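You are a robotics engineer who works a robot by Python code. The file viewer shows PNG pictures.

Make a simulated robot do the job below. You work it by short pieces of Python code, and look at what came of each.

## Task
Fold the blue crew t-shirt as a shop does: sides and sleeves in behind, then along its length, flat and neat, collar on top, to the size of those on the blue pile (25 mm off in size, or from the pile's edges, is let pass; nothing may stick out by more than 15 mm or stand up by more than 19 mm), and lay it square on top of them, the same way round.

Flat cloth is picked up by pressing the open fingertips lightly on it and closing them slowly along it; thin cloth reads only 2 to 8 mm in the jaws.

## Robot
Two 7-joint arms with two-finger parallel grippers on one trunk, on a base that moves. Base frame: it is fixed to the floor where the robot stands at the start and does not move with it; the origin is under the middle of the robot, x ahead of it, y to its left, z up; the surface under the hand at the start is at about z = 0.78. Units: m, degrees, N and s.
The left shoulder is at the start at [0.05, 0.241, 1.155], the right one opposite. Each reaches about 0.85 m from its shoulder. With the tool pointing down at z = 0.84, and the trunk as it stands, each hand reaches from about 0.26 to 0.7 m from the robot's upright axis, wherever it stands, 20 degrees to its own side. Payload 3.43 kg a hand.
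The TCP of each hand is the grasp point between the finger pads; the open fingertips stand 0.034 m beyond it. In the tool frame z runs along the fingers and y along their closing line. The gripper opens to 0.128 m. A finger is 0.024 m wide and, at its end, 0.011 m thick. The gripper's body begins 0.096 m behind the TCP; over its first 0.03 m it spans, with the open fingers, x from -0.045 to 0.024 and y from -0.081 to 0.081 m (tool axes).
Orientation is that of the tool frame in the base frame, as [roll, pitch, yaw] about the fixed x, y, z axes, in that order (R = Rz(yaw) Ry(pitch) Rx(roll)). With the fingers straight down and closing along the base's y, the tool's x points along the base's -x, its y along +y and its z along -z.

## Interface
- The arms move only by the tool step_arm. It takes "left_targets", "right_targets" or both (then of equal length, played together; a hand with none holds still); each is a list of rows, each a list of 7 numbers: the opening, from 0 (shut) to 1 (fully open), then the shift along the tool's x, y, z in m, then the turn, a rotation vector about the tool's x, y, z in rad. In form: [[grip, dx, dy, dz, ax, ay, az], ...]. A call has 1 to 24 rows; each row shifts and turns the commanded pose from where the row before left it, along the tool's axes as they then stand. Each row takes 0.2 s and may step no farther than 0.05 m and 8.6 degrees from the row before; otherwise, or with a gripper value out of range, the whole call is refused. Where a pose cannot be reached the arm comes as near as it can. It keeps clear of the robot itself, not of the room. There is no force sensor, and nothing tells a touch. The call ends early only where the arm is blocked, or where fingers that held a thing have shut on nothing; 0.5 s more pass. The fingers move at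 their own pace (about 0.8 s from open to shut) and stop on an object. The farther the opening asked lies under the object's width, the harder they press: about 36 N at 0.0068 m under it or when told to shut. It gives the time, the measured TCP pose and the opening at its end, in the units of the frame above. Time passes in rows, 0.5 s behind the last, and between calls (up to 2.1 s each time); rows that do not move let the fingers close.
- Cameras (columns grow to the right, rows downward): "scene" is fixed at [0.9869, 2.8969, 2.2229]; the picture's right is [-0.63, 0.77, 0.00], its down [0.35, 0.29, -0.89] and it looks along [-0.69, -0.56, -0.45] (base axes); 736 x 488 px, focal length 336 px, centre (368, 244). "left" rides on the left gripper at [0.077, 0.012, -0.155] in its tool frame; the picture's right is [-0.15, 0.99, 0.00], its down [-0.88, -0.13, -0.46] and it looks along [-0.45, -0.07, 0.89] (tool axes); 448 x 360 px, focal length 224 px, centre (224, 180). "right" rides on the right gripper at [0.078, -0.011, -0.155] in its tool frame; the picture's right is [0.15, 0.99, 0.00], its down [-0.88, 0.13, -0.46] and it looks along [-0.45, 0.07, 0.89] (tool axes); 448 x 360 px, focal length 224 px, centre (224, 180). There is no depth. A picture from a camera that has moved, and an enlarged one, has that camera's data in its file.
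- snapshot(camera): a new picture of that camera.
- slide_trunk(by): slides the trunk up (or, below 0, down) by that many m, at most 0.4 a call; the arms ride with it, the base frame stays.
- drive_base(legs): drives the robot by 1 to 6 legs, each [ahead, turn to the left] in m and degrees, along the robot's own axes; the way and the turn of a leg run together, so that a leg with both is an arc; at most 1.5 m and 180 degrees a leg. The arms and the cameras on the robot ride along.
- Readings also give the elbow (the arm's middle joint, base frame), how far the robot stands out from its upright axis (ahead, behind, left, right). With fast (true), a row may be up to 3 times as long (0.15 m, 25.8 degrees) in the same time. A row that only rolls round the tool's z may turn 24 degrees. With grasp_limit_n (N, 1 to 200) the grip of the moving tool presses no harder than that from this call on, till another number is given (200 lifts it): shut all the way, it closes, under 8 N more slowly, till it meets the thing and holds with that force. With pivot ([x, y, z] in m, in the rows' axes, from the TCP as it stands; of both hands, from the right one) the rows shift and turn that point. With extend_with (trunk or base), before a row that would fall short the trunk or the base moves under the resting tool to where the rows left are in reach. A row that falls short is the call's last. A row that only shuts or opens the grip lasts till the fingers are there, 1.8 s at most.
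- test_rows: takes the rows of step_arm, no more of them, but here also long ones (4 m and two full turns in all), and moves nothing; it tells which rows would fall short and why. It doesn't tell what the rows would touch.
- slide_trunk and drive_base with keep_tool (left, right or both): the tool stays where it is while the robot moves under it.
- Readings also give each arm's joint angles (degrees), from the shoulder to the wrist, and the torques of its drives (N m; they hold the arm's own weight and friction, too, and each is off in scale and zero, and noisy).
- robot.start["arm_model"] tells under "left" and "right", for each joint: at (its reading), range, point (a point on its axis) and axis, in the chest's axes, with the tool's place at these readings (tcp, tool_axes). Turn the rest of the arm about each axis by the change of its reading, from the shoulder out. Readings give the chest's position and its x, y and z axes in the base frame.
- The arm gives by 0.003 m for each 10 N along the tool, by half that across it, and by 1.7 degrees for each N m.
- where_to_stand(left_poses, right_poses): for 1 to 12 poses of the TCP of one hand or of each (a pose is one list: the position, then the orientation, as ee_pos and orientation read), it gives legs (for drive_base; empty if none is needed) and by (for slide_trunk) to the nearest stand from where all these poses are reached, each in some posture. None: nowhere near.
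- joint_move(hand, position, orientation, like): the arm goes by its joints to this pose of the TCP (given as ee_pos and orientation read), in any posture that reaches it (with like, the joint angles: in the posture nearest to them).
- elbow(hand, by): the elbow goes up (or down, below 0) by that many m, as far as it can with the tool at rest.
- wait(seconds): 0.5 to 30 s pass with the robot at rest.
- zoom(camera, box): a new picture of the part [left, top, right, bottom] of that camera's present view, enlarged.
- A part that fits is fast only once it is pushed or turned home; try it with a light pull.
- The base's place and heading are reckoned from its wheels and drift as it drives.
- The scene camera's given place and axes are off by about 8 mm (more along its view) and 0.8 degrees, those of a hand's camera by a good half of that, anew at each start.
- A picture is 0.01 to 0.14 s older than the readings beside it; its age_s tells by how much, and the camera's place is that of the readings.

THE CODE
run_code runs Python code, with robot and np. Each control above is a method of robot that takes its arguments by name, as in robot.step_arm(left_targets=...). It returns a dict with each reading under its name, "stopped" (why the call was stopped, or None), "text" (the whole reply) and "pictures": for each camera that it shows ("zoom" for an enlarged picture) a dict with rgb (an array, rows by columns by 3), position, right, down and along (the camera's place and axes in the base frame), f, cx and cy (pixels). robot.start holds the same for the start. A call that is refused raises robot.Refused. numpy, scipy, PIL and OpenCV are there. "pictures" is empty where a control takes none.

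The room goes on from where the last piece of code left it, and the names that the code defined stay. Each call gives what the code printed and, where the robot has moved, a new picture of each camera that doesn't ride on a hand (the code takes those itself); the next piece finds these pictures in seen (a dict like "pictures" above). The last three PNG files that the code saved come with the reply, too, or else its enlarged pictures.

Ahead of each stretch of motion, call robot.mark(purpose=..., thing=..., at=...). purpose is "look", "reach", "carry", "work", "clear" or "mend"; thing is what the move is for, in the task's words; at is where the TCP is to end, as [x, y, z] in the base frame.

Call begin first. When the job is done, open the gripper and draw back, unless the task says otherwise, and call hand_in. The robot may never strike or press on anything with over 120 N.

Request:
begin()

```text
The code runs in /workdir/runs/start0.
t: 0.0
left_ee_pos: [0.4402, -0.0028, 1.0504]
left_orientation: [-180.0, 0.0, 179.9]
left_grip_width: 0.128
left_joint angles: [109.6, 10.8, -91.3, 84.5, 109.0, -94.1, 74.1]
left_joint torques: [14.65, 1.25, 5.38, -2.85, -0.04, 0.1, 0.03]
left_elbow: [0.341, 0.28, 1.258]
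right_ee_pos: [0.3469, -0.4388, 1.1153]
right_orientation: [180.0, 0.0, 180.0]
right_grip_width: 0.128
right_joint angles: [-4.8, 108.2, 27.8, 104.0, -65.9, 106.3, -157.2]
right_joint torques: [7.05, 9.77, 4.69, -2.3, 0.08, 0.07, -0.11]
right_elbow: [0.077, -0.533, 1.259]
trunk travel left (down, up): [-0.326, 0.075]
robot x, y, heading: [0.0036, -0.0005, -0.2]
stands out: [0.49, 0.28, 0.34, 0.6]
chest position: [-0.0, 0.0, 1.1552]
chest axes: [[1.0, 0.0, 0.0], [0.0, 1.0, 0.0], [0.0, 0.0, 1.0]]
at 0 s; pictures: scene
```

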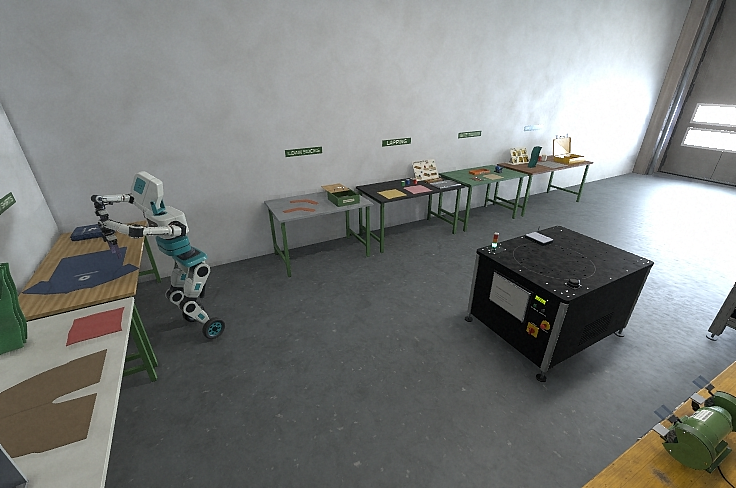

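```python
from PIL import Image
import json
def save(p,name,scale=1):
    im=Image.fromarray(np.asarray(p['rgb']).astype(np.uint8))
    if scale!=1: im=im.resize((int(im.width*scale),int(im.height*scale)),Image.LANCZOS)
    im.save(name)
print(robot.start.keys())
print({k:v for k,v in robot.start.items() if k not in('pictures','text')})
z=robot.zoom(camera='scene',box=[0,190,180,330])
print(z.keys(), {k:(v if k!='rgb' else v.shape) for k,v in z['pictures']['zoom'].items()})
save(z['pictures']['zoom'],'z.png')
L=robot.snapshot(camera='left');R=robot.snapshot(camera='right')
L0=L['pictures']['left'];R0=R['pictures']['right']
save(L0,'l.png',2);save(R0,'r.png',2)
for p in (L0,R0): print({k:(v if k!='rgb' else v.shape) for k,v in p.items()})
```

```text
dict_keys(['stopped', 'text', 't', 'left_ee_pos', 'left_orientation', 'left_grip_width', 'left_joint angles', 'left_joint torques', 'left_elbow', 'right_ee_pos', 'right_orientation', 'right_grip_width', 'right_joint angles', 'right_joint torques', 'right_elbow', 'trunk travel left (down, up)', 'robot x, y, heading', 'stands out', 'chest position', 'chest axes', 'pictures', 'arm_model'])
{'stopped': None, 't': 0.0, 'left_ee_pos': [0.4402, -0.0028, 1.0504], 'left_orientation': [-180.0, 0.0, 179.9], 'left_grip_width': 0.128, 'left_joint angles': [109.6, 10.8, -91.3, 84.5, 109.0, -94.1, 74.1], 'left_joint torques': [14.65, 1.25, 5.38, -2.85, -0.04, 0.1, 0.03], 'left_elbow': [0.341, 0.28, 1.258], 'right_ee_pos': [0.3469, -0.4388, 1.1153], 'right_orientation': [180.0, 0.0, 180.0], 'right_grip_width': 0.128, 'right_joint angles': [-4.8, 108.2, 27.8, 104.0, -65.9, 106.3, -157.2], 'right_joint torques': [7.05, 9.77, 4.69, -2.3, 0.08, 0.07, -0.11], 'right_elbow': [0.077, -0.533, 1.259], 'trunk travel left (down, up)': [-0.326, 0.075],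 'robot x, y, heading': [0.0036, -0.0005, -0.2], 'stands out': [0.49, 0.28, 0.34, 0.6], 'chest position': [-0.0, 0.0, 1.1552], 'chest axes': [[1.0, 0.0, 0.0], [0.0, 1.0, 0.0], [0.0, 0.0, 1.0]], 'arm_model': {'left': {'at': [109.59, 10.8, -91.32, 84.48, 108.99, -94.13, 74.06], 'range': [[-66.0, 170.0], [-23.0, 147.0], [-147.0, 147.0], [2.0, 144.0], [-164.0, 164.0], [-115.0, 115.0], [-172.0, 172.0]], 'point': [[0.05, 0.1768, 0.0], [0.05, 0.2412, 0.0], [0.1361, 0.2586, 0.0306], [0.3406, 0.2796, 0.1029], [0.3848, 0.1931, 0.1164], [0.4403, -0.0026, 0.1312], [0.4403, -0.0027, 0.0762]], 'axis': [[0.0, -1.0, 0.0], [-0.3353, 0.0, 0.9421], [-0.9254, -0.1874, -0.3293], [0.3311, 0.0226, -0.9433], [-0.2723, 0.9595, -0.0726], [-0.962, -0.273, 0.0007], [0.0005, 0.0008, 1.0]], 'slides': [False, False, False, False, False, False, False], 'tcp': [0.4402, -0.0028, -0.1048], 'tool_axes': [[-1.0, 0.0016, 0.0005], [0.0016, 1.0, -0.0008], [-0.0005, -0.0008, -1.0]]}, 'right': {'at': [-4.83, 108.23, 27.84, 104.04, -65.93, 106.32, -157.17], 'range': [[-66.0, 170.0], [-23.0, 147.0], [-147.0, 147.0], [2.0, 144.0], [-164.0, 164.0], [-115.0, 115.0], [-172.0, 172.0]], 'point': [[0.05, -0.1767, 0.0], [0.05, -0.2411, 0.0], [0.0524, -0.3295, 0.029], [0.0765, -0.5327, 0.104], [0.1664, -0.5147, 0.1388], [0.3469, -0.4388, 0.1961], [0.3469, -0.4388, 0.1411]], 'axis': [[0.0, -1.0, 0.0], [-0.9965, 0.0, 0.0842], [0.0263, -0.9498, 0.3117], [-0.3947, 0.2766, 0.8762], [0.8846, 0.3721, 0.281], [-0.3877, 0.9218, -0.0002], [0.0, -0.0002, -1.0]], 'slides': [False, False, False, False, False, False, False], 'tcp': [0.3469, -0.4388, -0.0399], 'tool_axes': [[-1.0, 0.0003, 0.0], [0.0003, 1.0, -0.0002], [0.0, -0.0002, -1.0]]}}}
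dict_keys(['stopped', 'text', '3.49 times; it has an f, cx and cy of its own', 'pictures']) {'position': array([0.9869, 2.8969, 2.2229]), 'right': array([-0.6321,  0.7749,  0.    ]), 'down': array([ 0.3498,  0.2853, -0.8923]), 'along': array([-0.6915, -0.564 , -0.4514]), 'f': 1173.1, 'cx': 1282.7, 'cy': 188.2, 'age_s': 0.068, 'rgb': (488, 736, 3)}
{'position': array([0.3628, 0.0096, 1.206 ]), 'right': array([ 1.472e-01,  9.891e-01, -2.000e-04]), 'down': array([ 0.8803, -0.1309,  0.4558]), 'along': array([ 0.4509, -0.0673, -0.8901]), 'f': 223.6, 'cx': 224.0, 'cy': 180.0, 'age_s': 0.04, 'rgb': (360, 448, 3)}
{'position': array([ 0.2698, -0.4508,  1.2696]), 'right': array([-1.467e-01,  9.892e-01,  3.000e-04]), 'down': array([0.8803, 0.1304, 0.4561]), 'along': array([ 0.4512,  0.0672, -0.8899]), 'f': 223.6, 'cx': 224.0, 'cy': 180.0, 'age_s': 0.041, 'rgb': (360, 448, 3)}
at 0 s; pictures: z.png, l.png, r.png
```

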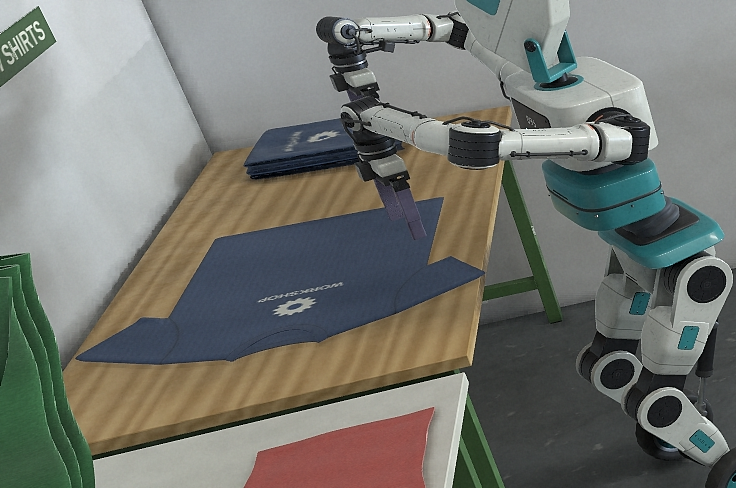

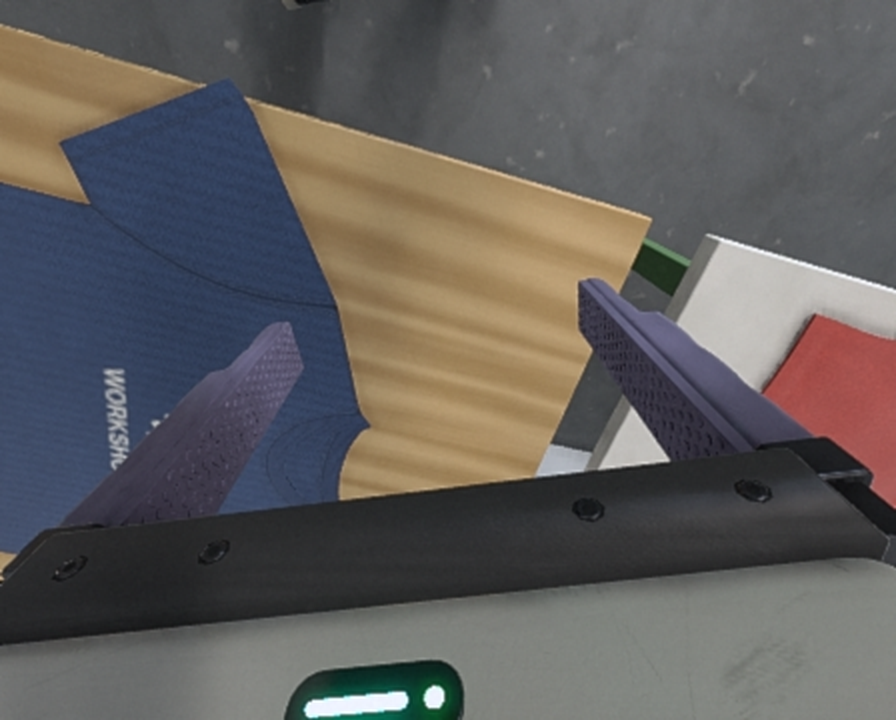

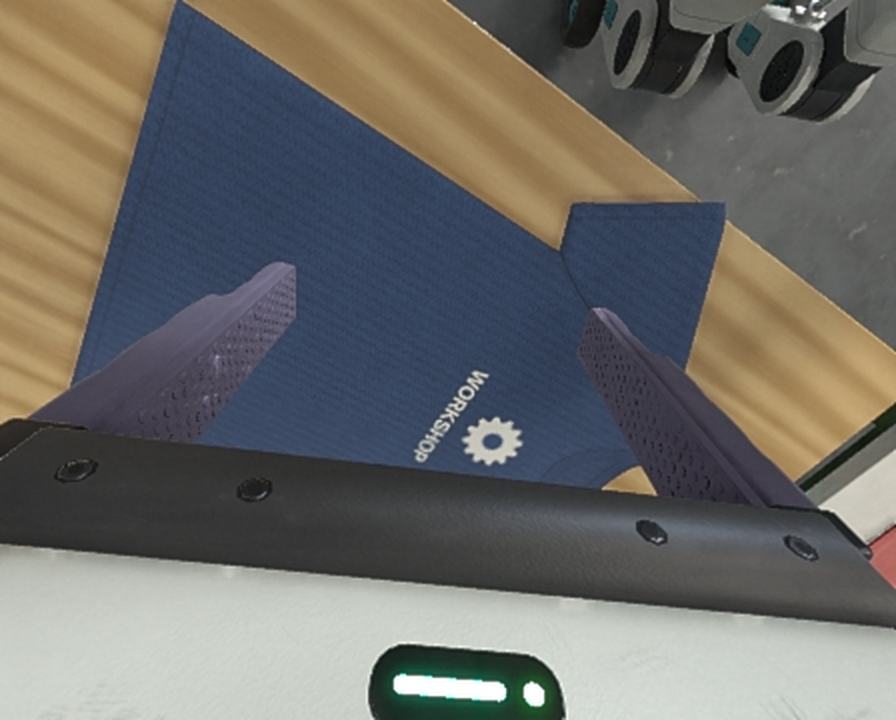

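```python
import cv2
def ray(p,u,v):
    return np.array(p['along'])+np.array(p['right'])*(u-p['cx'])/p['f']+np.array(p['down'])*(v-p['cy'])/p['f']
def hit(p,u,v,z=0.78):
    d=ray(p,u,v);o=np.array(p['position']);return o+d*(z-o[2])/d[2]
def proj(p,X):
    X=np.asarray(X,float)-np.array(p['position'])
    w=X@np.array(p['along'])
    return np.stack([p['cx']+p['f']*(X@np.array(p['right']))/w,p['cy']+p['f']*(X@np.array(p['down']))/w],-1),w
def ortho(p,xr,yr,z=0.78,res=0.002,grid=True,fr=None):
    # image up=+x, left=+y
    xs=np.arange(xr[1],xr[0],-res);ys=np.arange(yr[1],yr[0],-res)
    Y,X=np.meshgrid(ys,xs)
    P=np.stack([X,Y,np.full_like(X,z)],-1)
    if fr is not None: P=fr(P)
    uv,w=proj(p,P)
    uv[w<=0.01]=-100
    im=cv2.remap(np.asarray(p['rgb']).astype(np.uint8),(uv[...,0]-0.5).astype(np.float32),(uv[...,1]-0.5).astype(np.float32),cv2.INTER_CUBIC)
    if grid:
        ov=im.copy()
        for x in np.arange(np.ceil(xr[0]*10)/10,xr[1],0.1):
            r=int(round((xr[1]-x)/res));cv2.line(ov,(0,r),(im.shape[1],r),(255,255,0),1);cv2.putText(im,'%.1f'%x,(2,r-2),0,0.4,(255,255,255),1);cv2.putText(ov,'%.1f'%x,(2,r-2),0,0.4,(255,255,255),1)
        for y in np.arange(np.ceil(yr[0]*10)/10,yr[1],0.1):
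            c=int(round((yr[1]-y)/res));cv2.line(ov,(c,0),(c,im.shape[0]),(255,255,0),1);cv2.putText(im,'%.1f'%y,(c+2,12),0,0.4,(255,255,255),1);cv2.putText(ov,'%.1f'%y,(c+2,12),0,0.4,(255,255,255),1)
        im=cv2.addWeighted(im,0.7,ov,0.3,0)
    return im
def sv(im,n): Image.fromarray(im).save(n)
Z0=z['pictures']['zoom']
sv(ortho(Z0,(-0.2,1.5),(-1.5,0.6)),'o1.png')
z2=robot.zoom(camera='scene',box=[50,212,130,252])['pictures']['zoom'];save(z2,'z2.png',1.5)
z3=robot.zoom(camera='scene',box=[20,235,142,315])['pictures']['zoom'];save(z3,'z3.png',1.5)
```

```text
at 0 s; pictures: o1.png, z2.png, z3.png
```

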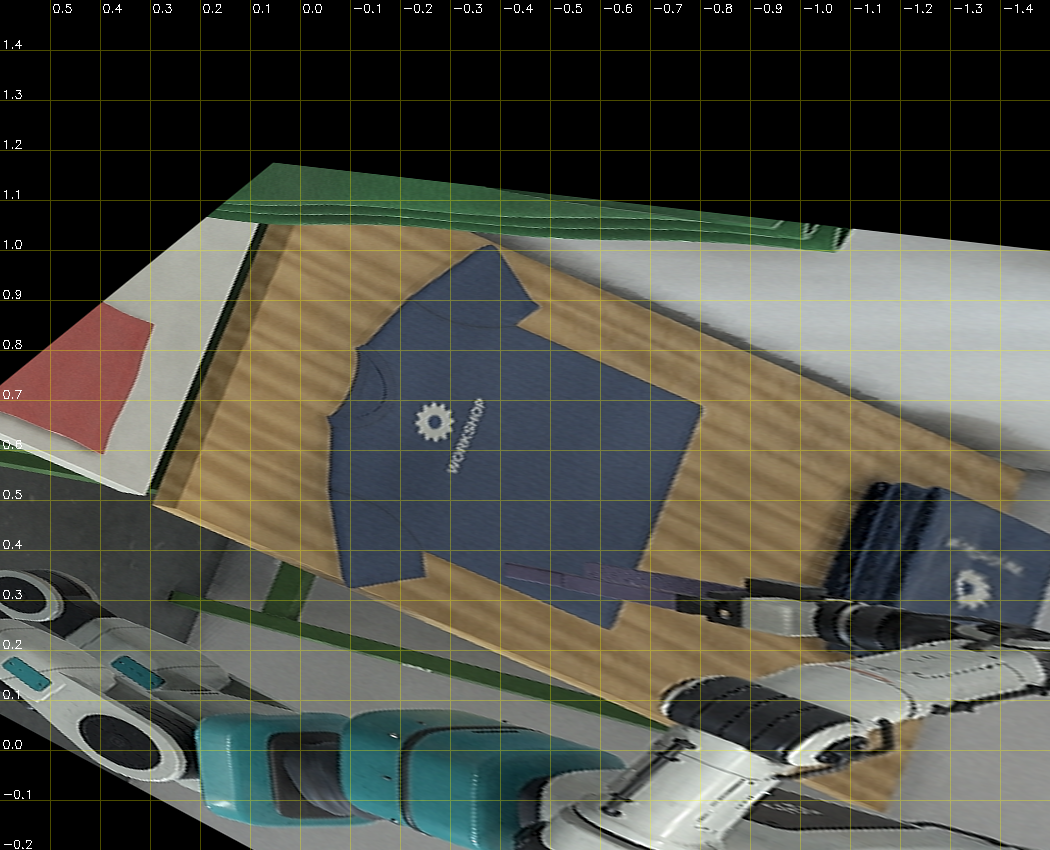

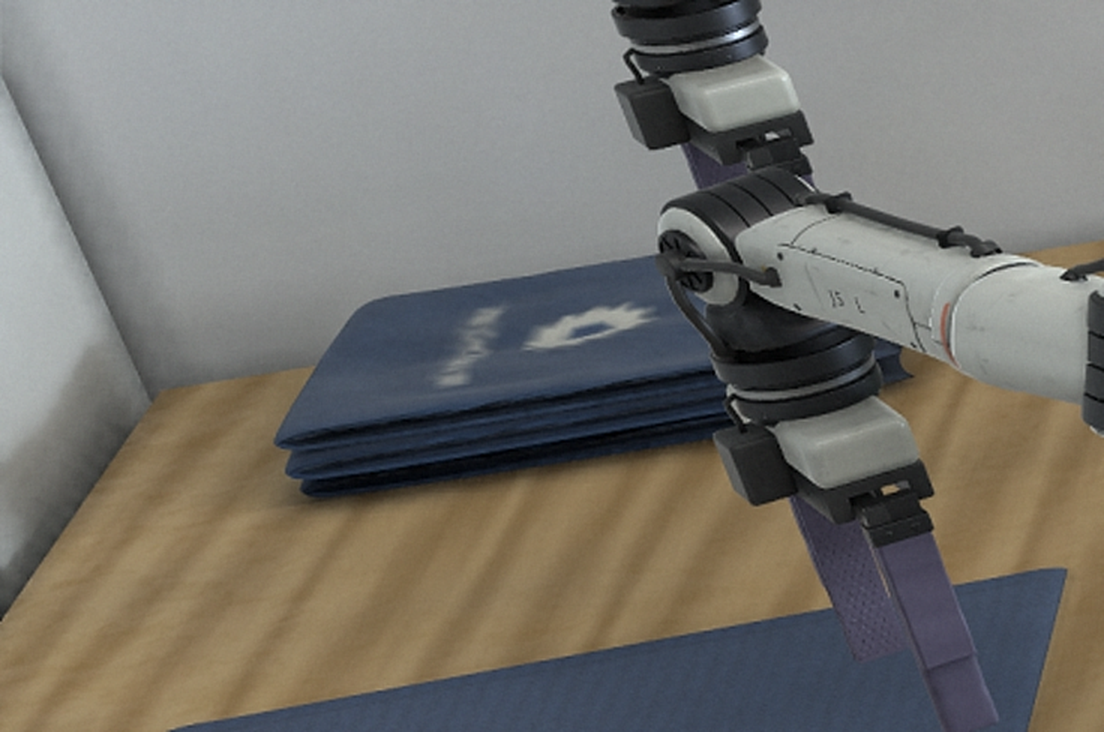

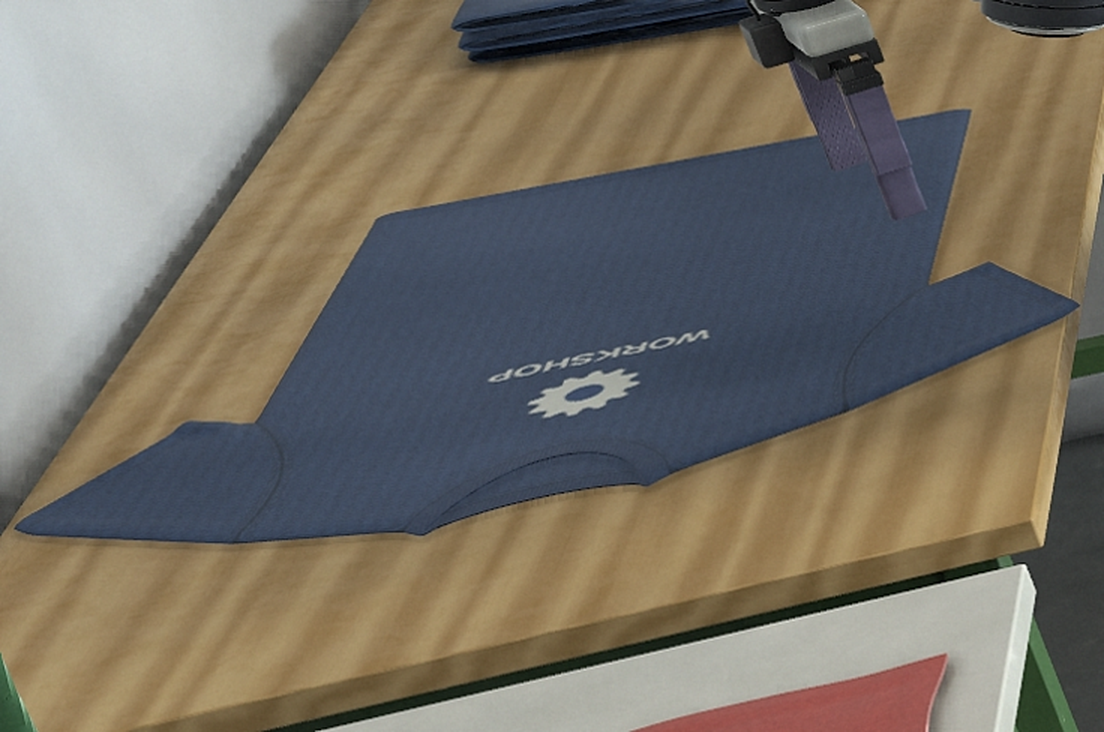

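```python
a=ortho(L0,(0.1,0.9),(-0.8,0.4),res=0.0015);b=ortho(R0,(0.1,0.9),(-0.8,0.4),res=0.0015)
sv(np.vstack([a,b]),'o2.png')
zl=robot.zoom(camera='left',box=[110,185,200,257])['pictures']['zoom'];save(zl,'zl.png',2)
zr=robot.zoom(camera='right',box=[200,170,340,260])['pictures']['zoom'];save(zr,'zr.png',2)
print({k:(v if k!='rgb' else v.shape) for k,v in zl.items()})
```

```text
{'position': array([0.3628, 0.0096, 1.206 ]), 'right': array([ 1.472e-01,  9.891e-01, -2.000e-04]), 'down': array([ 0.8803, -0.1309,  0.4558]), 'along': array([ 0.4509, -0.0673, -0.8901]), 'f': 1113.2, 'cx': 567.5, 'cy': -24.1, 'age_s': 0.04, 'rgb': (360, 448, 3)}
at 0 s; pictures: o2.png, zl.png, zr.png
```

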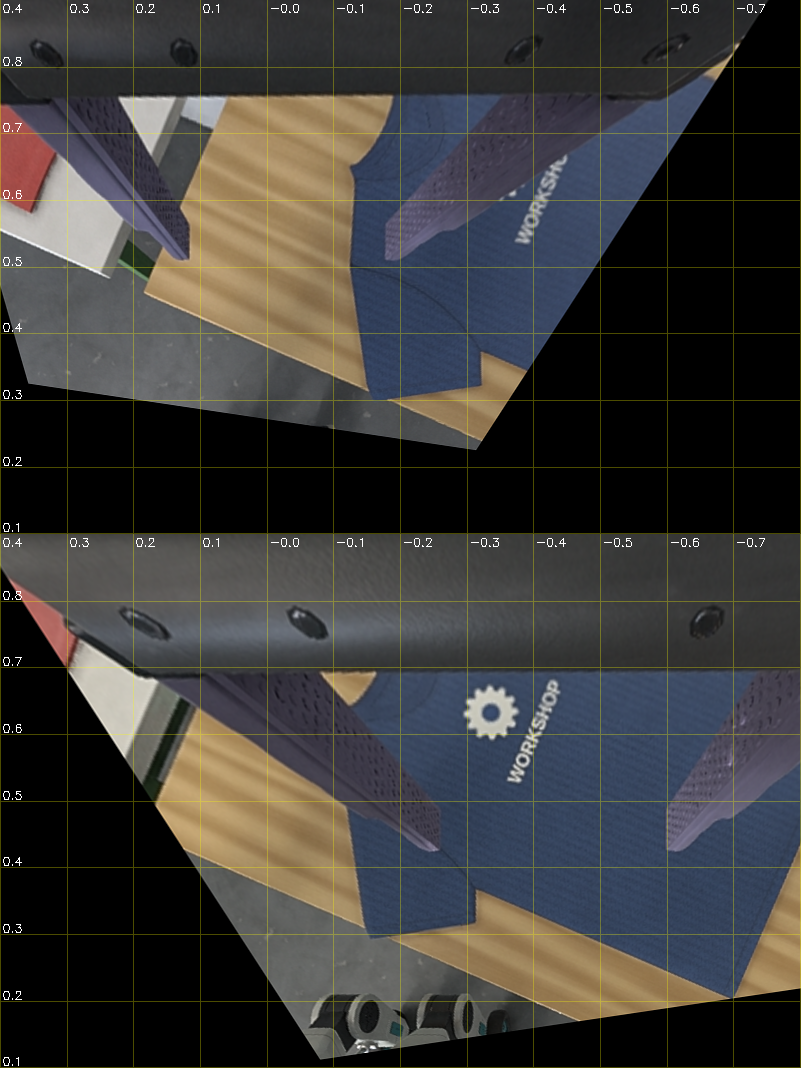

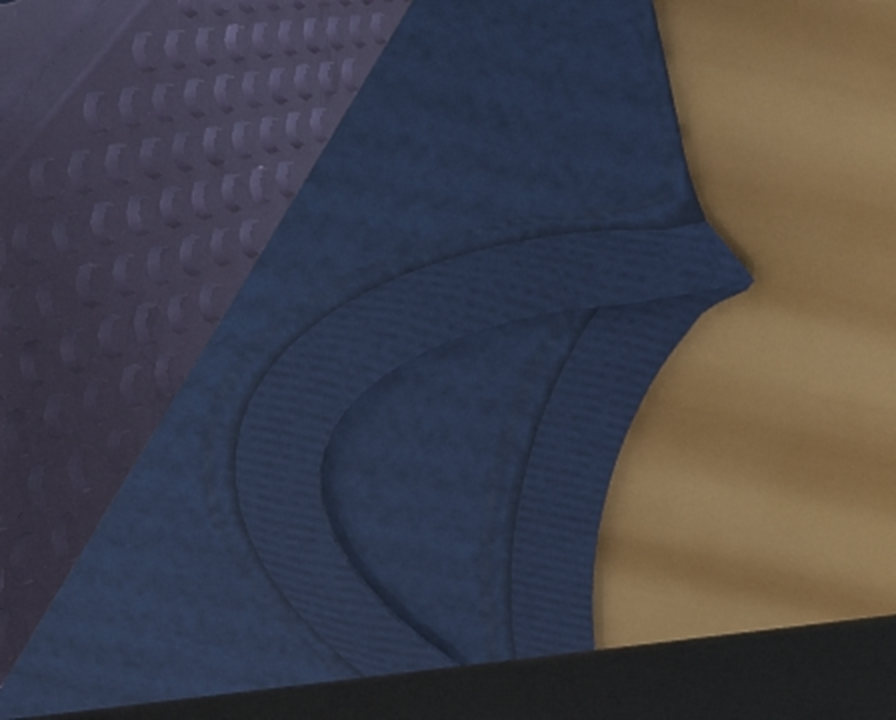

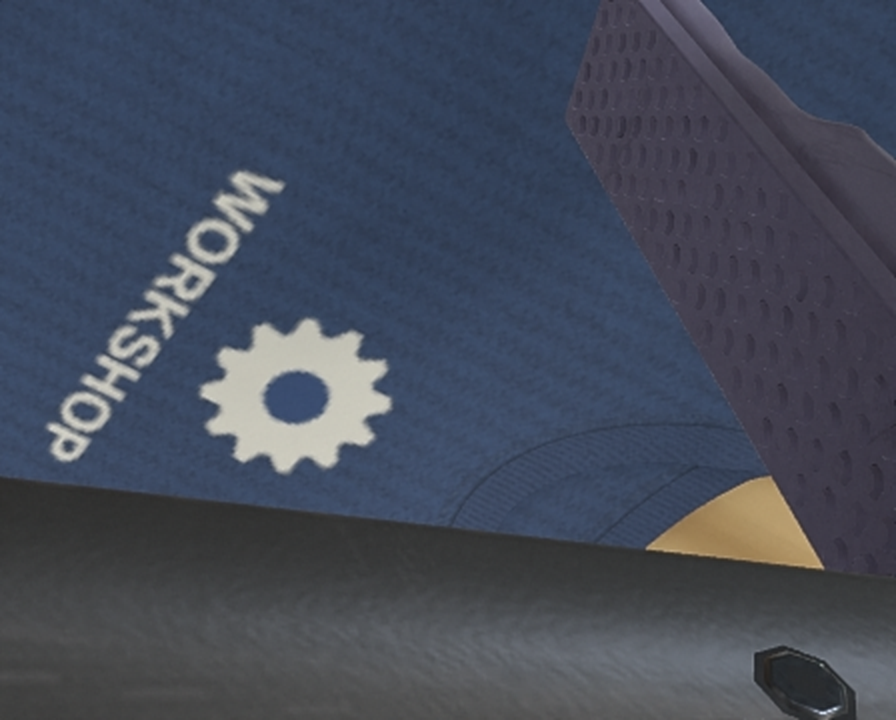

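```python
def tri(obs):
    A=np.zeros((3,3));b=np.zeros(3)
    for p,u,v in obs:
        d=ray(p,u,v);d/=np.linalg.norm(d);M=np.eye(3)-np.outer(d,d);A+=M;b+=M@np.array(p['position'])
    X=np.linalg.solve(A,b)
    return X,[np.round(proj(p,X)[0]-[u,v],1) for p,u,v in obs]
for n,l,r in [('tip',(228,79),(725,204)),('low',(61,144),(571,203)),('pit',(88,203),(561,251)),('W',(106,369),(488,375))]:
    print(n,tri([(L0,l[0]/2,l[1]/2),(R0,r[0]/2,r[1]/2)]))
za=robot.zoom(camera='left',box=[15,25,135,121])['pictures']['zoom'];save(za,'a.png',2)
zb=robot.zoom(camera='right',box=[260,70,380,166])['pictures']['zoom'];save(zb,'b.png',2)
zc=robot.zoom(camera='scene',box=[0,215,150,315])['pictures']['zoom'];save(zc,'c.png',2)
```

```text
tip (array([ 0.29734457, -0.1585583 ,  0.78530088]), [array([-0.4, -2.2]), array([-0.9,  1.4])])
low (array([ 0.32052994, -0.31590374,  0.78482484]), [array([-0.7, -2.4]), array([-0.8,  1.8])])
pit (array([ 0.36888611, -0.31418513,  0.78902374]), [array([-0.4, -1.9]), array([-0.6,  1.5])])
W (array([ 0.52197693, -0.36570388,  0.80428661]), [array([-0. , -1.5]), array([-0.3,  1.2])])
at 0 s; pictures: a.png, b.png, c.png
```

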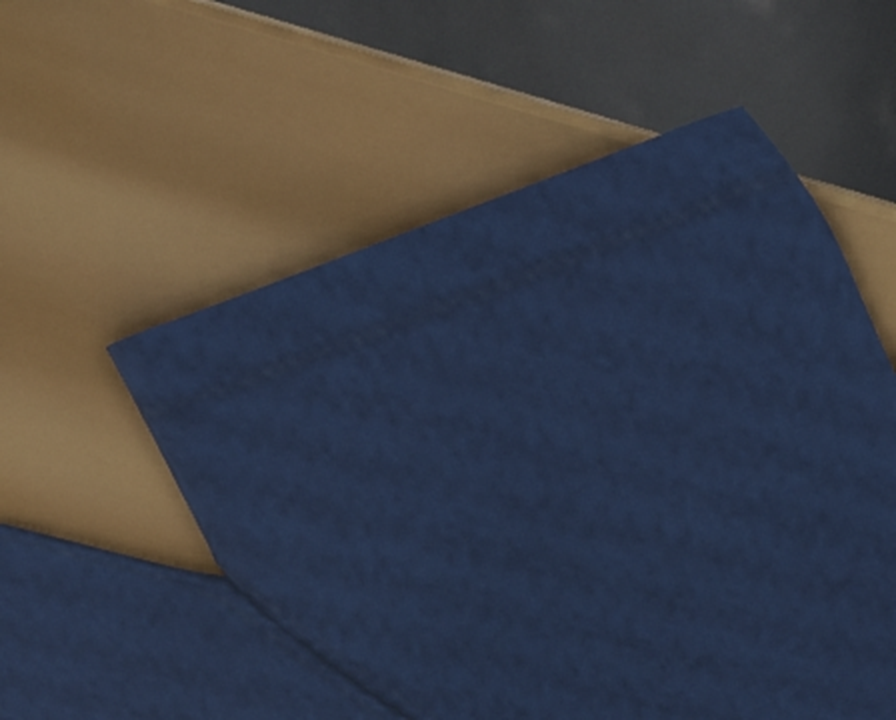

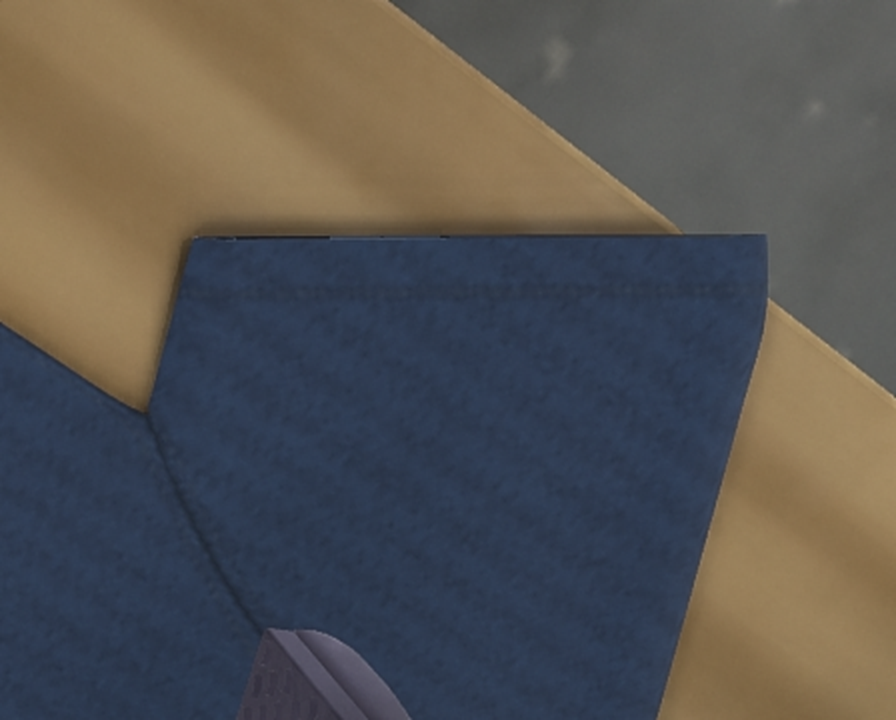

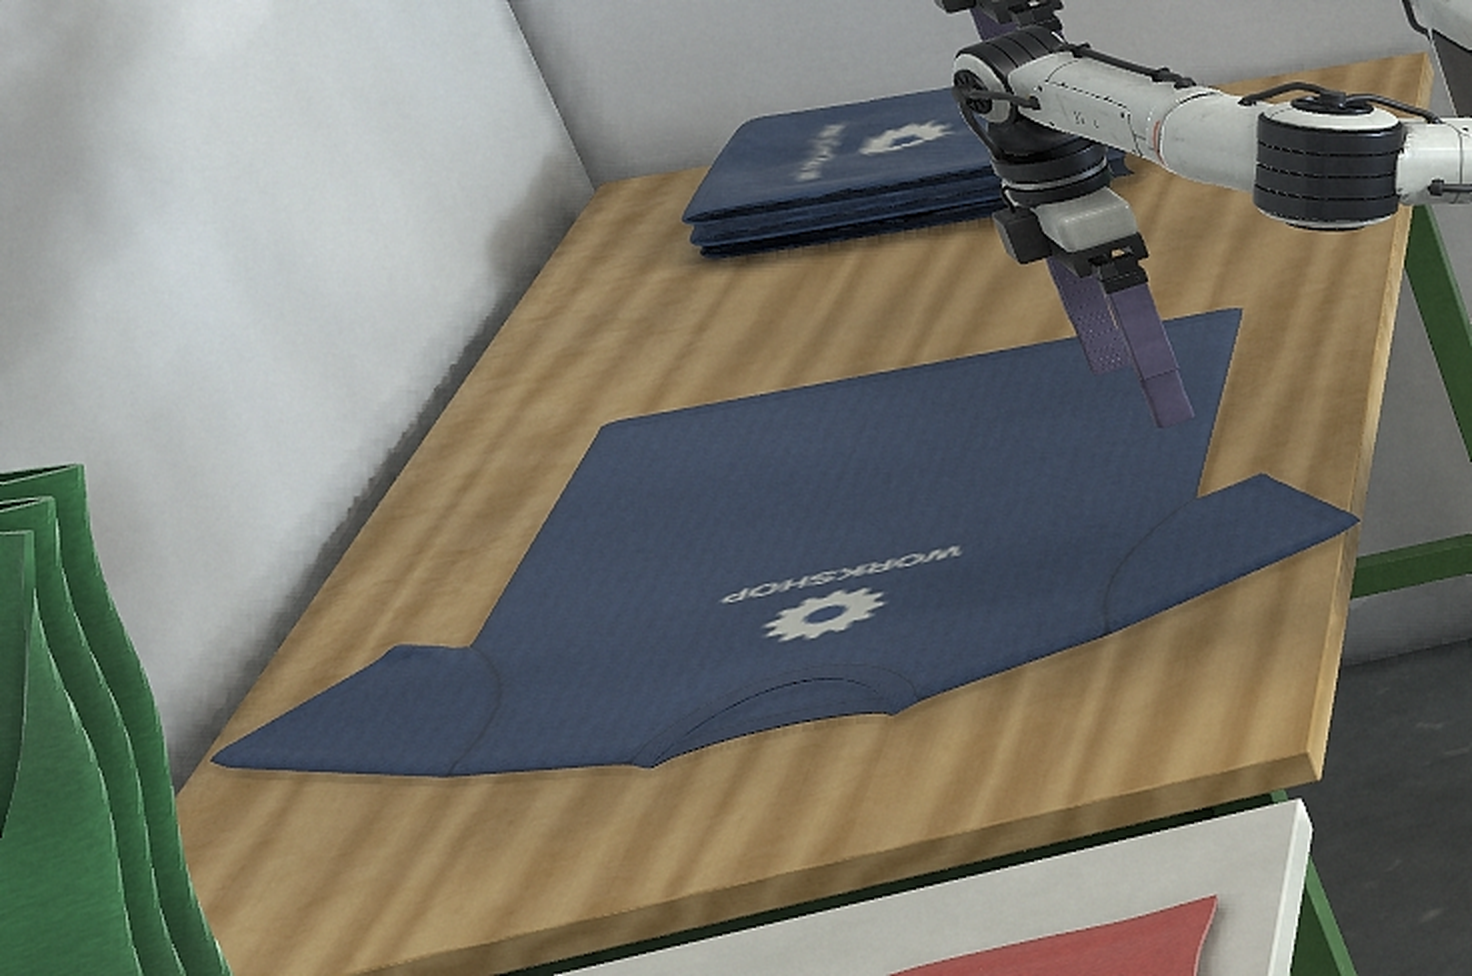

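```python
from scipy.spatial.transform import Rotation as Rot
from scipy.optimize import least_squares
zt=0.783
def avg(*a): return np.mean(a,0)
C=[(avg(hit(za,742/2,107/2,zt),hit(zb,767/2,235/2,zt)),(1359,520)),
(avg(hit(za,107/2,348/2,zt),hit(zb,193/2,238/2,zt)),(1263,474)),
(avg(hit(za,222/2,575/2,zt),hit(zb,147/2,413/2,zt)),(1197,498)),
(hit(R0,179/2,0.5,zt),(1242,309)),
(hit(L0,652/2,218/2,0.78),(1311,753)),
(hit(zl,753/2,281/2,zt),(893,714)),
(hit(zr,297/2,397/2,zt),(825,612)),
(hit(zr,65/2,447/2,zt),(731,600))]
def corr(p,q):
    Rm=Rot.from_rotvec(q[:3]).as_matrix();o=dict(p)
    for k in('right','down','along'): o[k]=Rm@np.array(p[k])
    o['position']=np.array(p['position'])+q[3:6];return o
def res(q):
    p=corr(zc,q);r=[]
    for X,uv in C: r+=list((proj(p,X)[0]*2-np.array(uv))/4)
    return r+list(q[:3]/0.014)+list(q[3:]/0.01)
s=least_squares(res,np.zeros(6));QS=s.x;print(np.degrees(QS[:3]),QS[3:],np.round(s.fun*4,1))
ZC=corr(zc,QS)
pts={'tFL':(1311,753),'tFR':(1426,54),'tBR':(598,184),'tB':(214,738),'tipN':(1359,520),'lowN':(1263,474),'pitN':(1197,498),'hemN':(1242,309),'hemF':(603,425),'pitF':(471,647),'lowF':(397,645),'tipF':(211,762),'shF':(451,776),'colF':(652,768),'colN':(893,714),'shN':(1107,634),'gear':(825,612)}
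W={k:hit(ZC,v[0]/2,v[1]/2,0.78 if k[0]=='t' and k[1]!='i' else zt) for k,v in pts.items()}
d=W['tFL']-W['tFR'];TH=np.arctan2(d[1],d[0])-np.pi/2;print(np.degrees(TH))
RT=Rot.from_euler('z',TH).as_matrix()
for k,v in W.items(): print(k,np.round(v,3),np.round(RT.T@v,3))
```

```text
[-0.45390555 -0.13942948 -0.54577794] [ 0.00828617 -0.00961187  0.00348751] [ 1.8 -0.1 -3.1  0.3 -0.1 -1.2  1.1 -0.6 -5.5 -3.5 -6.6  2.1  5.8  3.5
  5.7 -0.9 -2.3 -0.7 -2.7  3.3 -3.8  1.4]
-23.531100707278416
tFL [0.46  0.193 0.78 ] [0.345 0.361 0.78 ]
tFR [-0.176 -1.267  0.78 ] [ 0.345 -1.231  0.78 ]
tBR [ 0.517 -1.58   0.78 ] [ 1.105 -1.243  0.78 ]
tB [ 0.984 -0.51   0.78 ] [ 1.106 -0.074  0.78 ]
tipN [ 0.297 -0.159  0.783] [ 0.336 -0.027  0.783]
lowN [ 0.318 -0.315  0.783] [ 0.417 -0.162  0.783]
pitN [ 0.37  -0.314  0.783] [ 0.465 -0.14   0.783]
hemN [ 0.206 -0.695  0.783] [ 0.467 -0.555  0.783]
hemF [ 0.658 -0.898  0.783] [ 0.962 -0.561  0.783]
pitF [ 0.827 -0.511  0.783] [ 0.962 -0.139  0.783]
lowF [ 0.864 -0.563  0.783] [ 1.017 -0.172  0.783]
tipF [ 0.992 -0.461  0.783] [ 1.094 -0.026  0.783]
shF [ 0.882 -0.289  0.783] [0.924 0.087 0.783]
colF [ 0.783 -0.18   0.783] [0.79  0.147 0.783]
colN [ 0.644 -0.121  0.783] [0.639 0.146 0.783]
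shN [ 0.498 -0.122  0.783] [0.505 0.087 0.783]
gear [ 0.631 -0.346  0.783] [ 0.717 -0.066  0.783]
at 0 s; pictures: none, as the robot has not moved
```

```python
def T2B(P): return np.asarray(P,float)@RT.T
def B2T(P): return np.asarray(P,float)@RT
Z2=corr(z2,QS)
for zz in (0.79,0.81,0.83,0.84,0.85):
    print(zz,[np.round(B2T(hit(Z2,u/1.5,v/1.5,zz))[:2],3) for u,v in [(275,442),(368,299),(286,474),(301,492),(912,376),(590,327),(650,256)]])
sv(ortho(Z2,(0.45,1.15),(-1.3,-0.6),z=0.835,res=0.001,fr=T2B),'a.png')
zp=robot.zoom(camera='scene',box=[64,221,124,245])['pictures']['zoom'];save(zp,'b.png',2)
zq=robot.zoom(camera='scene',box=[100,160,260,350])['pictures']['zoom'];save(zq,'c.png',2)
```

```text
0.79 [array([ 0.996, -1.059]), array([ 0.993, -1.352]), array([ 0.976, -0.987]), array([ 0.959, -0.945]), array([ 0.598, -0.971]), array([ 0.829, -1.201]), array([ 0.812, -1.349])]
0.81 [array([ 0.978, -1.002]), array([ 0.975, -1.29 ]), array([ 0.959, -0.931]), array([ 0.943, -0.889]), array([ 0.586, -0.915]), array([ 0.814, -1.142]), array([ 0.797, -1.287])]
0.83 [array([ 0.961, -0.945]), array([ 0.958, -1.229]), array([ 0.942, -0.875]), array([ 0.926, -0.834]), array([ 0.574, -0.86 ]), array([ 0.799, -1.083]), array([ 0.783, -1.226])]
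0.84 [array([ 0.953, -0.916]), array([ 0.95 , -1.198]), array([ 0.933, -0.847]), array([ 0.918, -0.806]), array([ 0.569, -0.832]), array([ 0.792, -1.053]), array([ 0.775, -1.196])]
0.85 [array([ 0.944, -0.887]), array([ 0.941, -1.168]), array([ 0.925, -0.819]), array([ 0.909, -0.778]), array([ 0.563, -0.804]), array([ 0.784, -1.023]), array([ 0.768, -1.165])]
at 0 s; pictures: a.png, b.png, c.png
```

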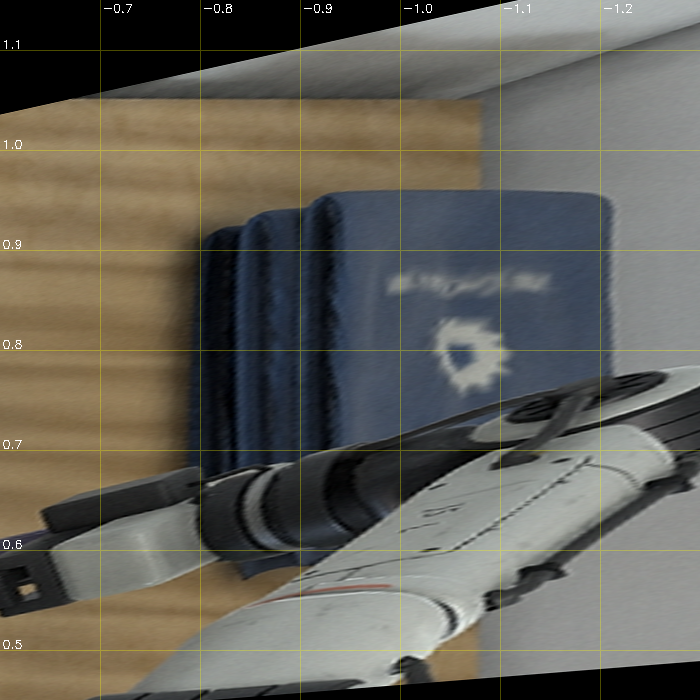

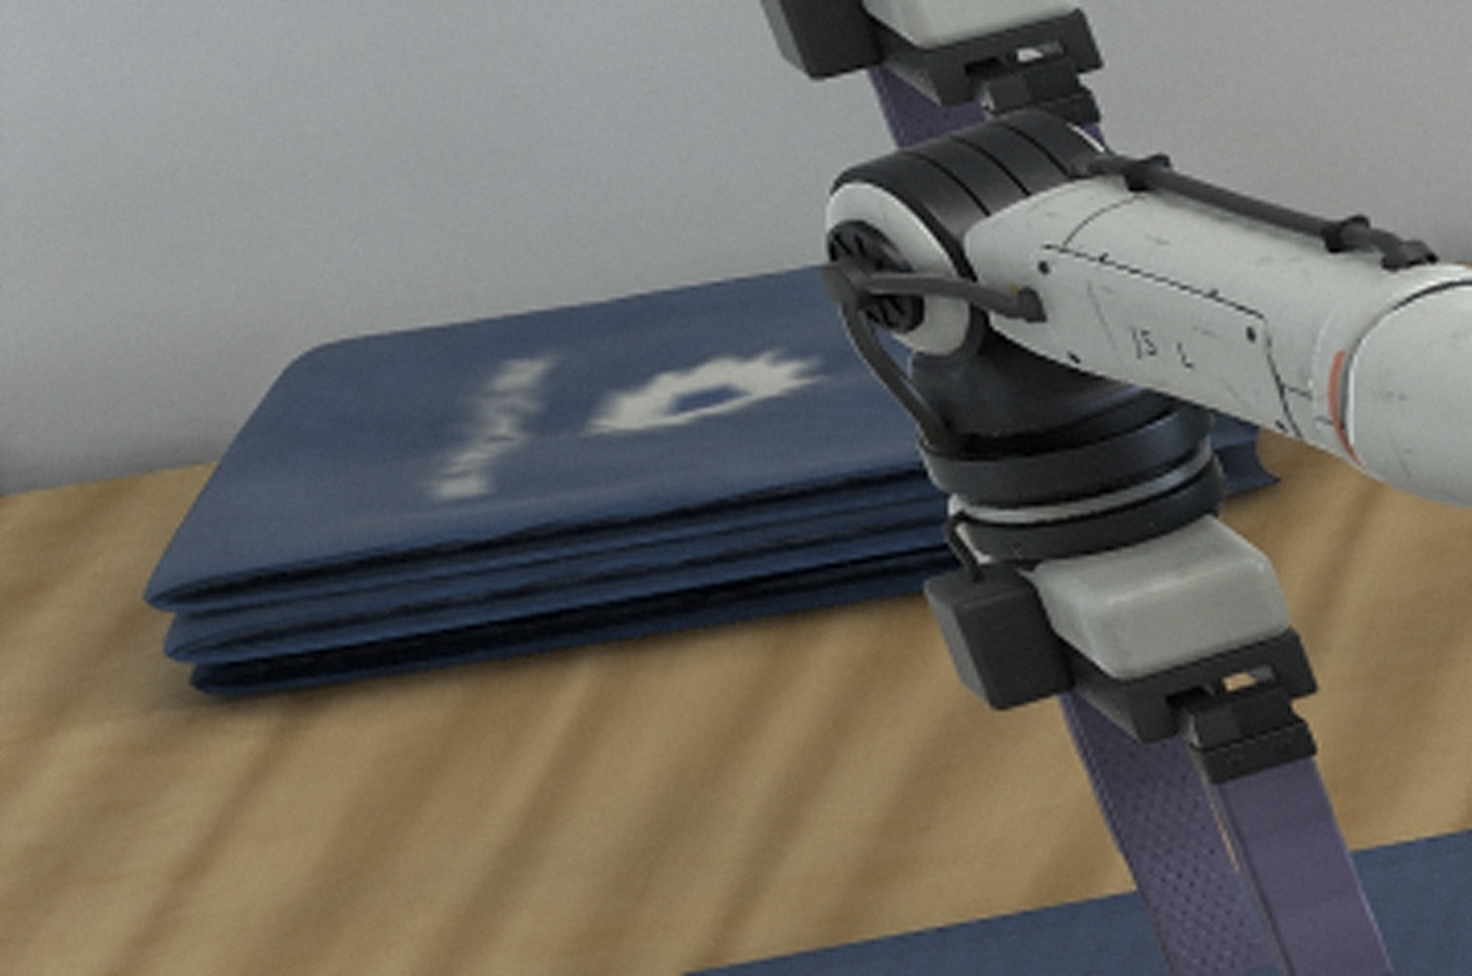

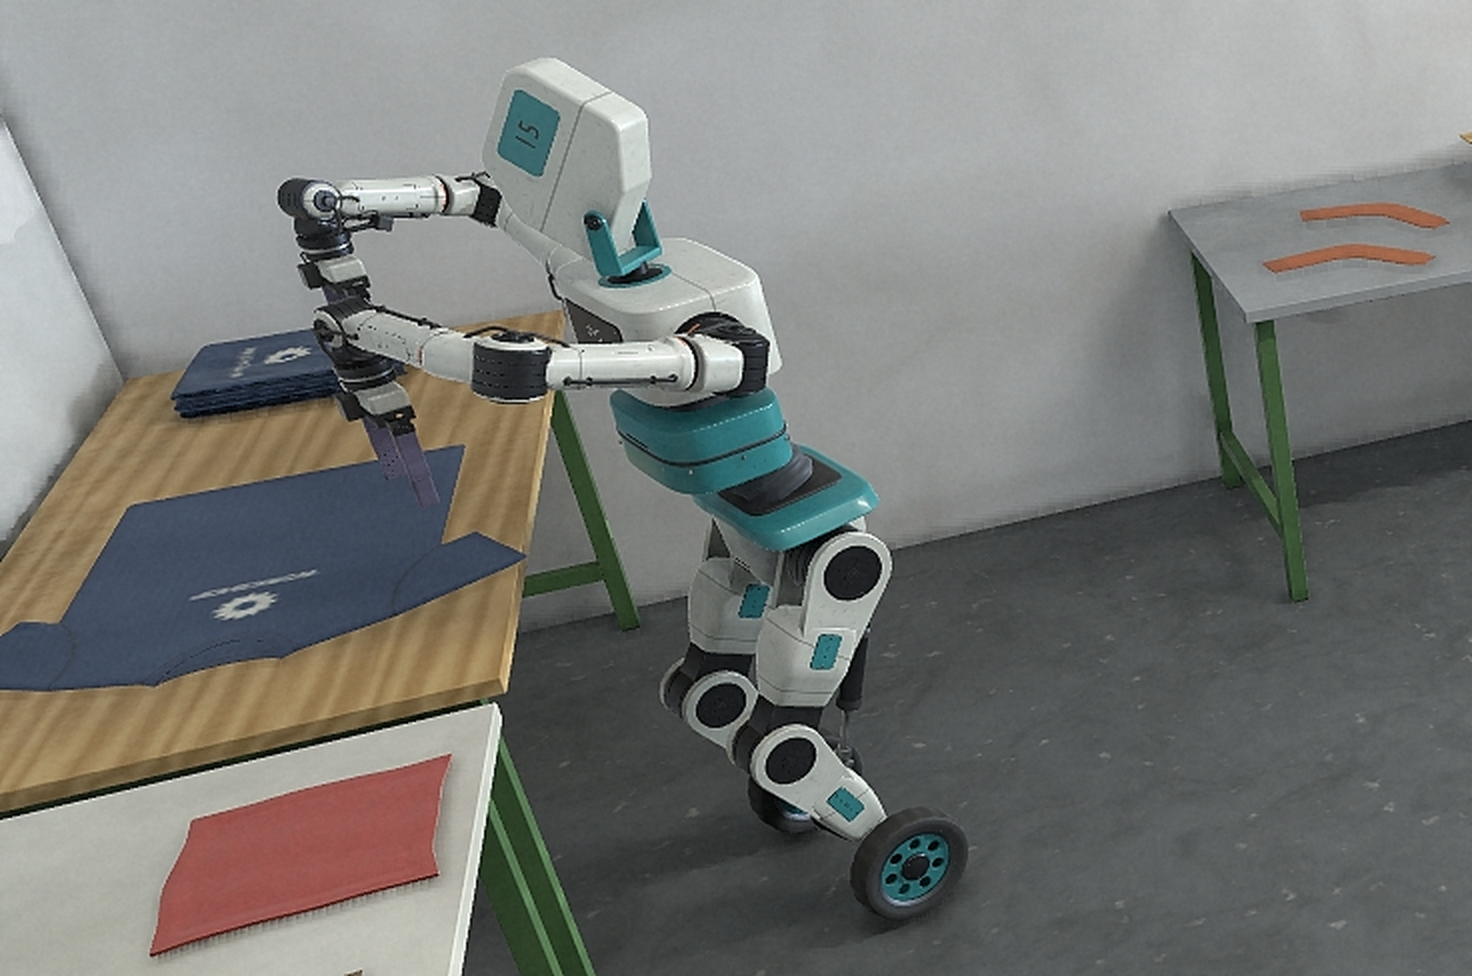

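```python
ZQ=corr(zq,QS)
def plane_hit(p,u,v,n,c):
    d=ray(p,u,v);o=np.array(p['position']);n=np.array(n,float);return o+d*(c-n@o)/(n@d)
for nm,(u,v),y in [('chest teal front far top',(611,395),-0.1),('chest teal near bottom front',(688,492),0.13),('chest teal near bottom back',(790,455),0.13),('hip near front',(780,545),0.17),('hip near back',(878,495),0.17),('hip far front',(694,497),-0.15),('knee',(752,760),0.2),('wheel',(918,863),0.27),('hipjoint',(853,572),0.2)]:
    print(nm,[np.round(plane_hit(ZQ,u/2,v/2,[0,1,0],y+dy),3) for dy in(-0.04,0,0.04)])
# wall/floor line on the right side, table leg foot
for u,v in [(525,632),(640,606),(900,548),(1200,485),(630,628),(1300,598)]: print(np.round(B2T(hit(ZQ,u/2,v/2,0)),3))
# corner line of the walls
for u,v in [(512,0),(598,184)]: print(np.round(B2T(plane_hit(ZC,u/2,v/2,T2B([1,0,0]),1.13)),3),np.round(B2T(plane_hit(ZC,u/2,v/2,T2B([1,0,0]),1.2)),3))
AM=robot.start['arm_model']
def fk(h,q):
    m=AM[h];R=np.eye(3);t=np.zeros(3);pts=[]
    for i in range(7):
        a=np.array(m['axis'][i]);p=np.array(m['point'][i])
        pts.append(R@p+t)
        Ri=Rot.from_rotvec(a/np.linalg.norm(a)*np.radians(q[i]-m['at'][i])).as_matrix()
        t=R@(p-Ri@p)+t;R=R@Ri
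    return R@np.array(m['tcp'])+t,R@np.array(m['tool_axes']).T,pts
for h in('left','right'):
    q=list(AM[h]['at'])
    for e in (2,15,30,60,144):
        q[3]=e;p=fk(h,q)[2];print(h,e,np.linalg.norm(p[5]-p[1]))
```

```text
chest teal front far top [array([ 0.112, -0.14 ,  1.012]), array([ 0.124, -0.1  ,  1.028]), array([ 0.135, -0.06 ,  1.044])]
chest teal near bottom front [array([0.117, 0.09 , 0.909]), array([0.129, 0.13 , 0.927]), array([0.142, 0.17 , 0.946])]
chest teal near bottom back [array([-0.048,  0.09 ,  0.908]), array([-0.033,  0.13 ,  0.927]), array([-0.018,  0.17 ,  0.946])]
hip near front [array([0.02, 0.13, 0.78]), array([0.034, 0.17 , 0.801]), array([0.048, 0.21 , 0.822])]
hip near back [array([-0.155,  0.13 ,  0.799]), array([-0.138,  0.17 ,  0.82 ]), array([-0.122,  0.21 ,  0.84 ])]
hip far front [array([ 0.022, -0.19 ,  0.764]), array([ 0.034, -0.15 ,  0.783]), array([ 0.047, -0.11 ,  0.802])]
knee [array([0.166, 0.16 , 0.44 ]), array([0.178, 0.2  , 0.466]), array([0.19 , 0.24 , 0.492])]
wheel [array([-0.022,  0.23 ,  0.128]), array([-0.007,  0.27 ,  0.16 ]), array([0.009, 0.31 , 0.191])]
hipjoint [array([-0.07 ,  0.16 ,  0.695]), array([-0.055,  0.2  ,  0.718]), array([-0.039,  0.24 ,  0.74 ])]
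[ 0.627 -1.285  0.   ]
[ 0.389 -1.285  0.   ]
[-0.193 -1.282  0.   ]
[-0.947 -1.254 -0.   ]
[ 0.408 -1.186  0.   ]
[-1.024 -0.559  0.   ]
[ 1.13  -1.319  0.968] [ 1.2   -1.542  0.904]
[ 1.13  -1.322  0.753] [ 1.2   -1.546  0.678]
left 2 0.6105867684607957
left 15 0.6099849425198864
left 30 0.5995540809483273
left 60 0.5482800410019343
left 144 0.22673376119975072
right 2 0.6107105940822407
right 15 0.6101074146686056
right 30 0.599673034996111
right 60 0.5483859409431762
right 144 0.22676928287318687
at 0 s; pictures: none, as the robot has not moved
```

```python
def show(r):
    print('stopped:',r['stopped'],'t',r.get('t'))
    for h in('left','right'):
        if h+'_ee_pos' in r:
            print(h,'T',np.round(B2T(r[h+'_ee_pos']),4),r[h+'_orientation'],'w',r[h+'_grip_width'],'q',r[h+'_joint angles'],'tq',r[h+'_joint torques'])
    b=r['robot x, y, heading'];print('base T',np.round(B2T([b[0],b[1],0])[:2],3),round(b[2]-np.degrees(TH),1),'chest z',r['chest position'][2])
ST=robot.start
def goto_legs(u,v,hd):
    b=ST['robot x, y, heading'];tg=T2B([u,v,0]);d=tg[:2]-np.array(b[:2]);a=np.degrees(np.arctan2(d[1],d[0]))
    w=lambda x:(x+180)%360-180
    return [[0,float(w(a-b[2]))],[float(np.linalg.norm(d)),0],[0,float(w(hd+np.degrees(TH)-a))]]
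legs=goto_legs(0.055,-0.22,0);print(legs)
robot.mark(purpose='reach',thing='blue crew t-shirt',at=T2B([0.575,0.10,0.82]).tolist())
ST=robot.drive_base(legs=legs);show(ST);print(ST['text'])
L1=robot.snapshot(camera='left')['pictures']['left'];R1=robot.snapshot(camera='right')['pictures']['right']
sv(np.vstack([ortho(p,(0.25,1.0),(-0.95,0.4),z=0.783,res=0.0015,fr=T2B) for p in(L1,R1)]),'a.png')
zp=robot.zoom(camera='scene',box=[64,214,124,254])['pictures']['zoom'];save(zp,'b.png',2)
```

```text
[[0, -100.21232368970438], [0.22690060106480228, 0], [0, 76.88122298242598]]
stopped: None t 9.4
left T [ 0.4919 -0.2109  1.0509] [-179.9, 0.0, 158.1] w 0.128 q [109.5, 10.8, -91.2, 84.4, 108.9, -94.2, 74.0] tq [15.2, 0.91, 5.29, -3.03, -0.07, 0.06, 0.06]
right T [ 0.4115 -0.6493  1.1155] [-179.9, 0.0, 158.2] w 0.128 q [-4.8, 108.3, 27.8, 104.1, -65.9, 106.3, -157.1] tq [7.19, 9.28, 4.97, -2.19, 0.09, 0.12, -0.09]
base T [ 0.051 -0.219] 1.7 chest z 1.1552
t: 9.4
left_ee_pos: [0.3668, -0.3897, 1.0509]
left_orientation: [-179.9, 0.0, 158.1]
left_grip_width: 0.128
left_joint angles: [109.5, 10.8, -91.2, 84.4, 108.9, -94.2, 74.0]
left_joint torques: [15.2, 0.91, 5.29, -3.03, -0.07, 0.06, 0.06]
left_elbow: [0.379, -0.09, 1.258]
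right_ee_pos: [0.1181, -0.7596, 1.1155]
right_orientation: [-179.9, 0.0, 158.2]
right_grip_width: 0.128
right_joint angles: [-4.8, 108.3, 27.8, 104.1, -65.9, 106.3, -157.1]
right_joint torques: [7.19, 9.28, 4.97, -2.19, 0.09, 0.12, -0.09]
right_elbow: [-0.168, -0.747, 1.26]
trunk travel left (down, up): [-0.326, 0.075]
robot x, y, heading: [-0.0408, -0.2213, -21.8]
stands out: [0.49, 0.28, 0.34, 0.6]
chest position: [-0.0411, -0.2237, 1.1552]
chest axes: [[0.9285, -0.3713, 0.0001], [0.3713, 0.9285, 0.0001], [-0.0001, 0.0, 1.0]]
at 9 s; pictures: scene, a.png, b.png
```

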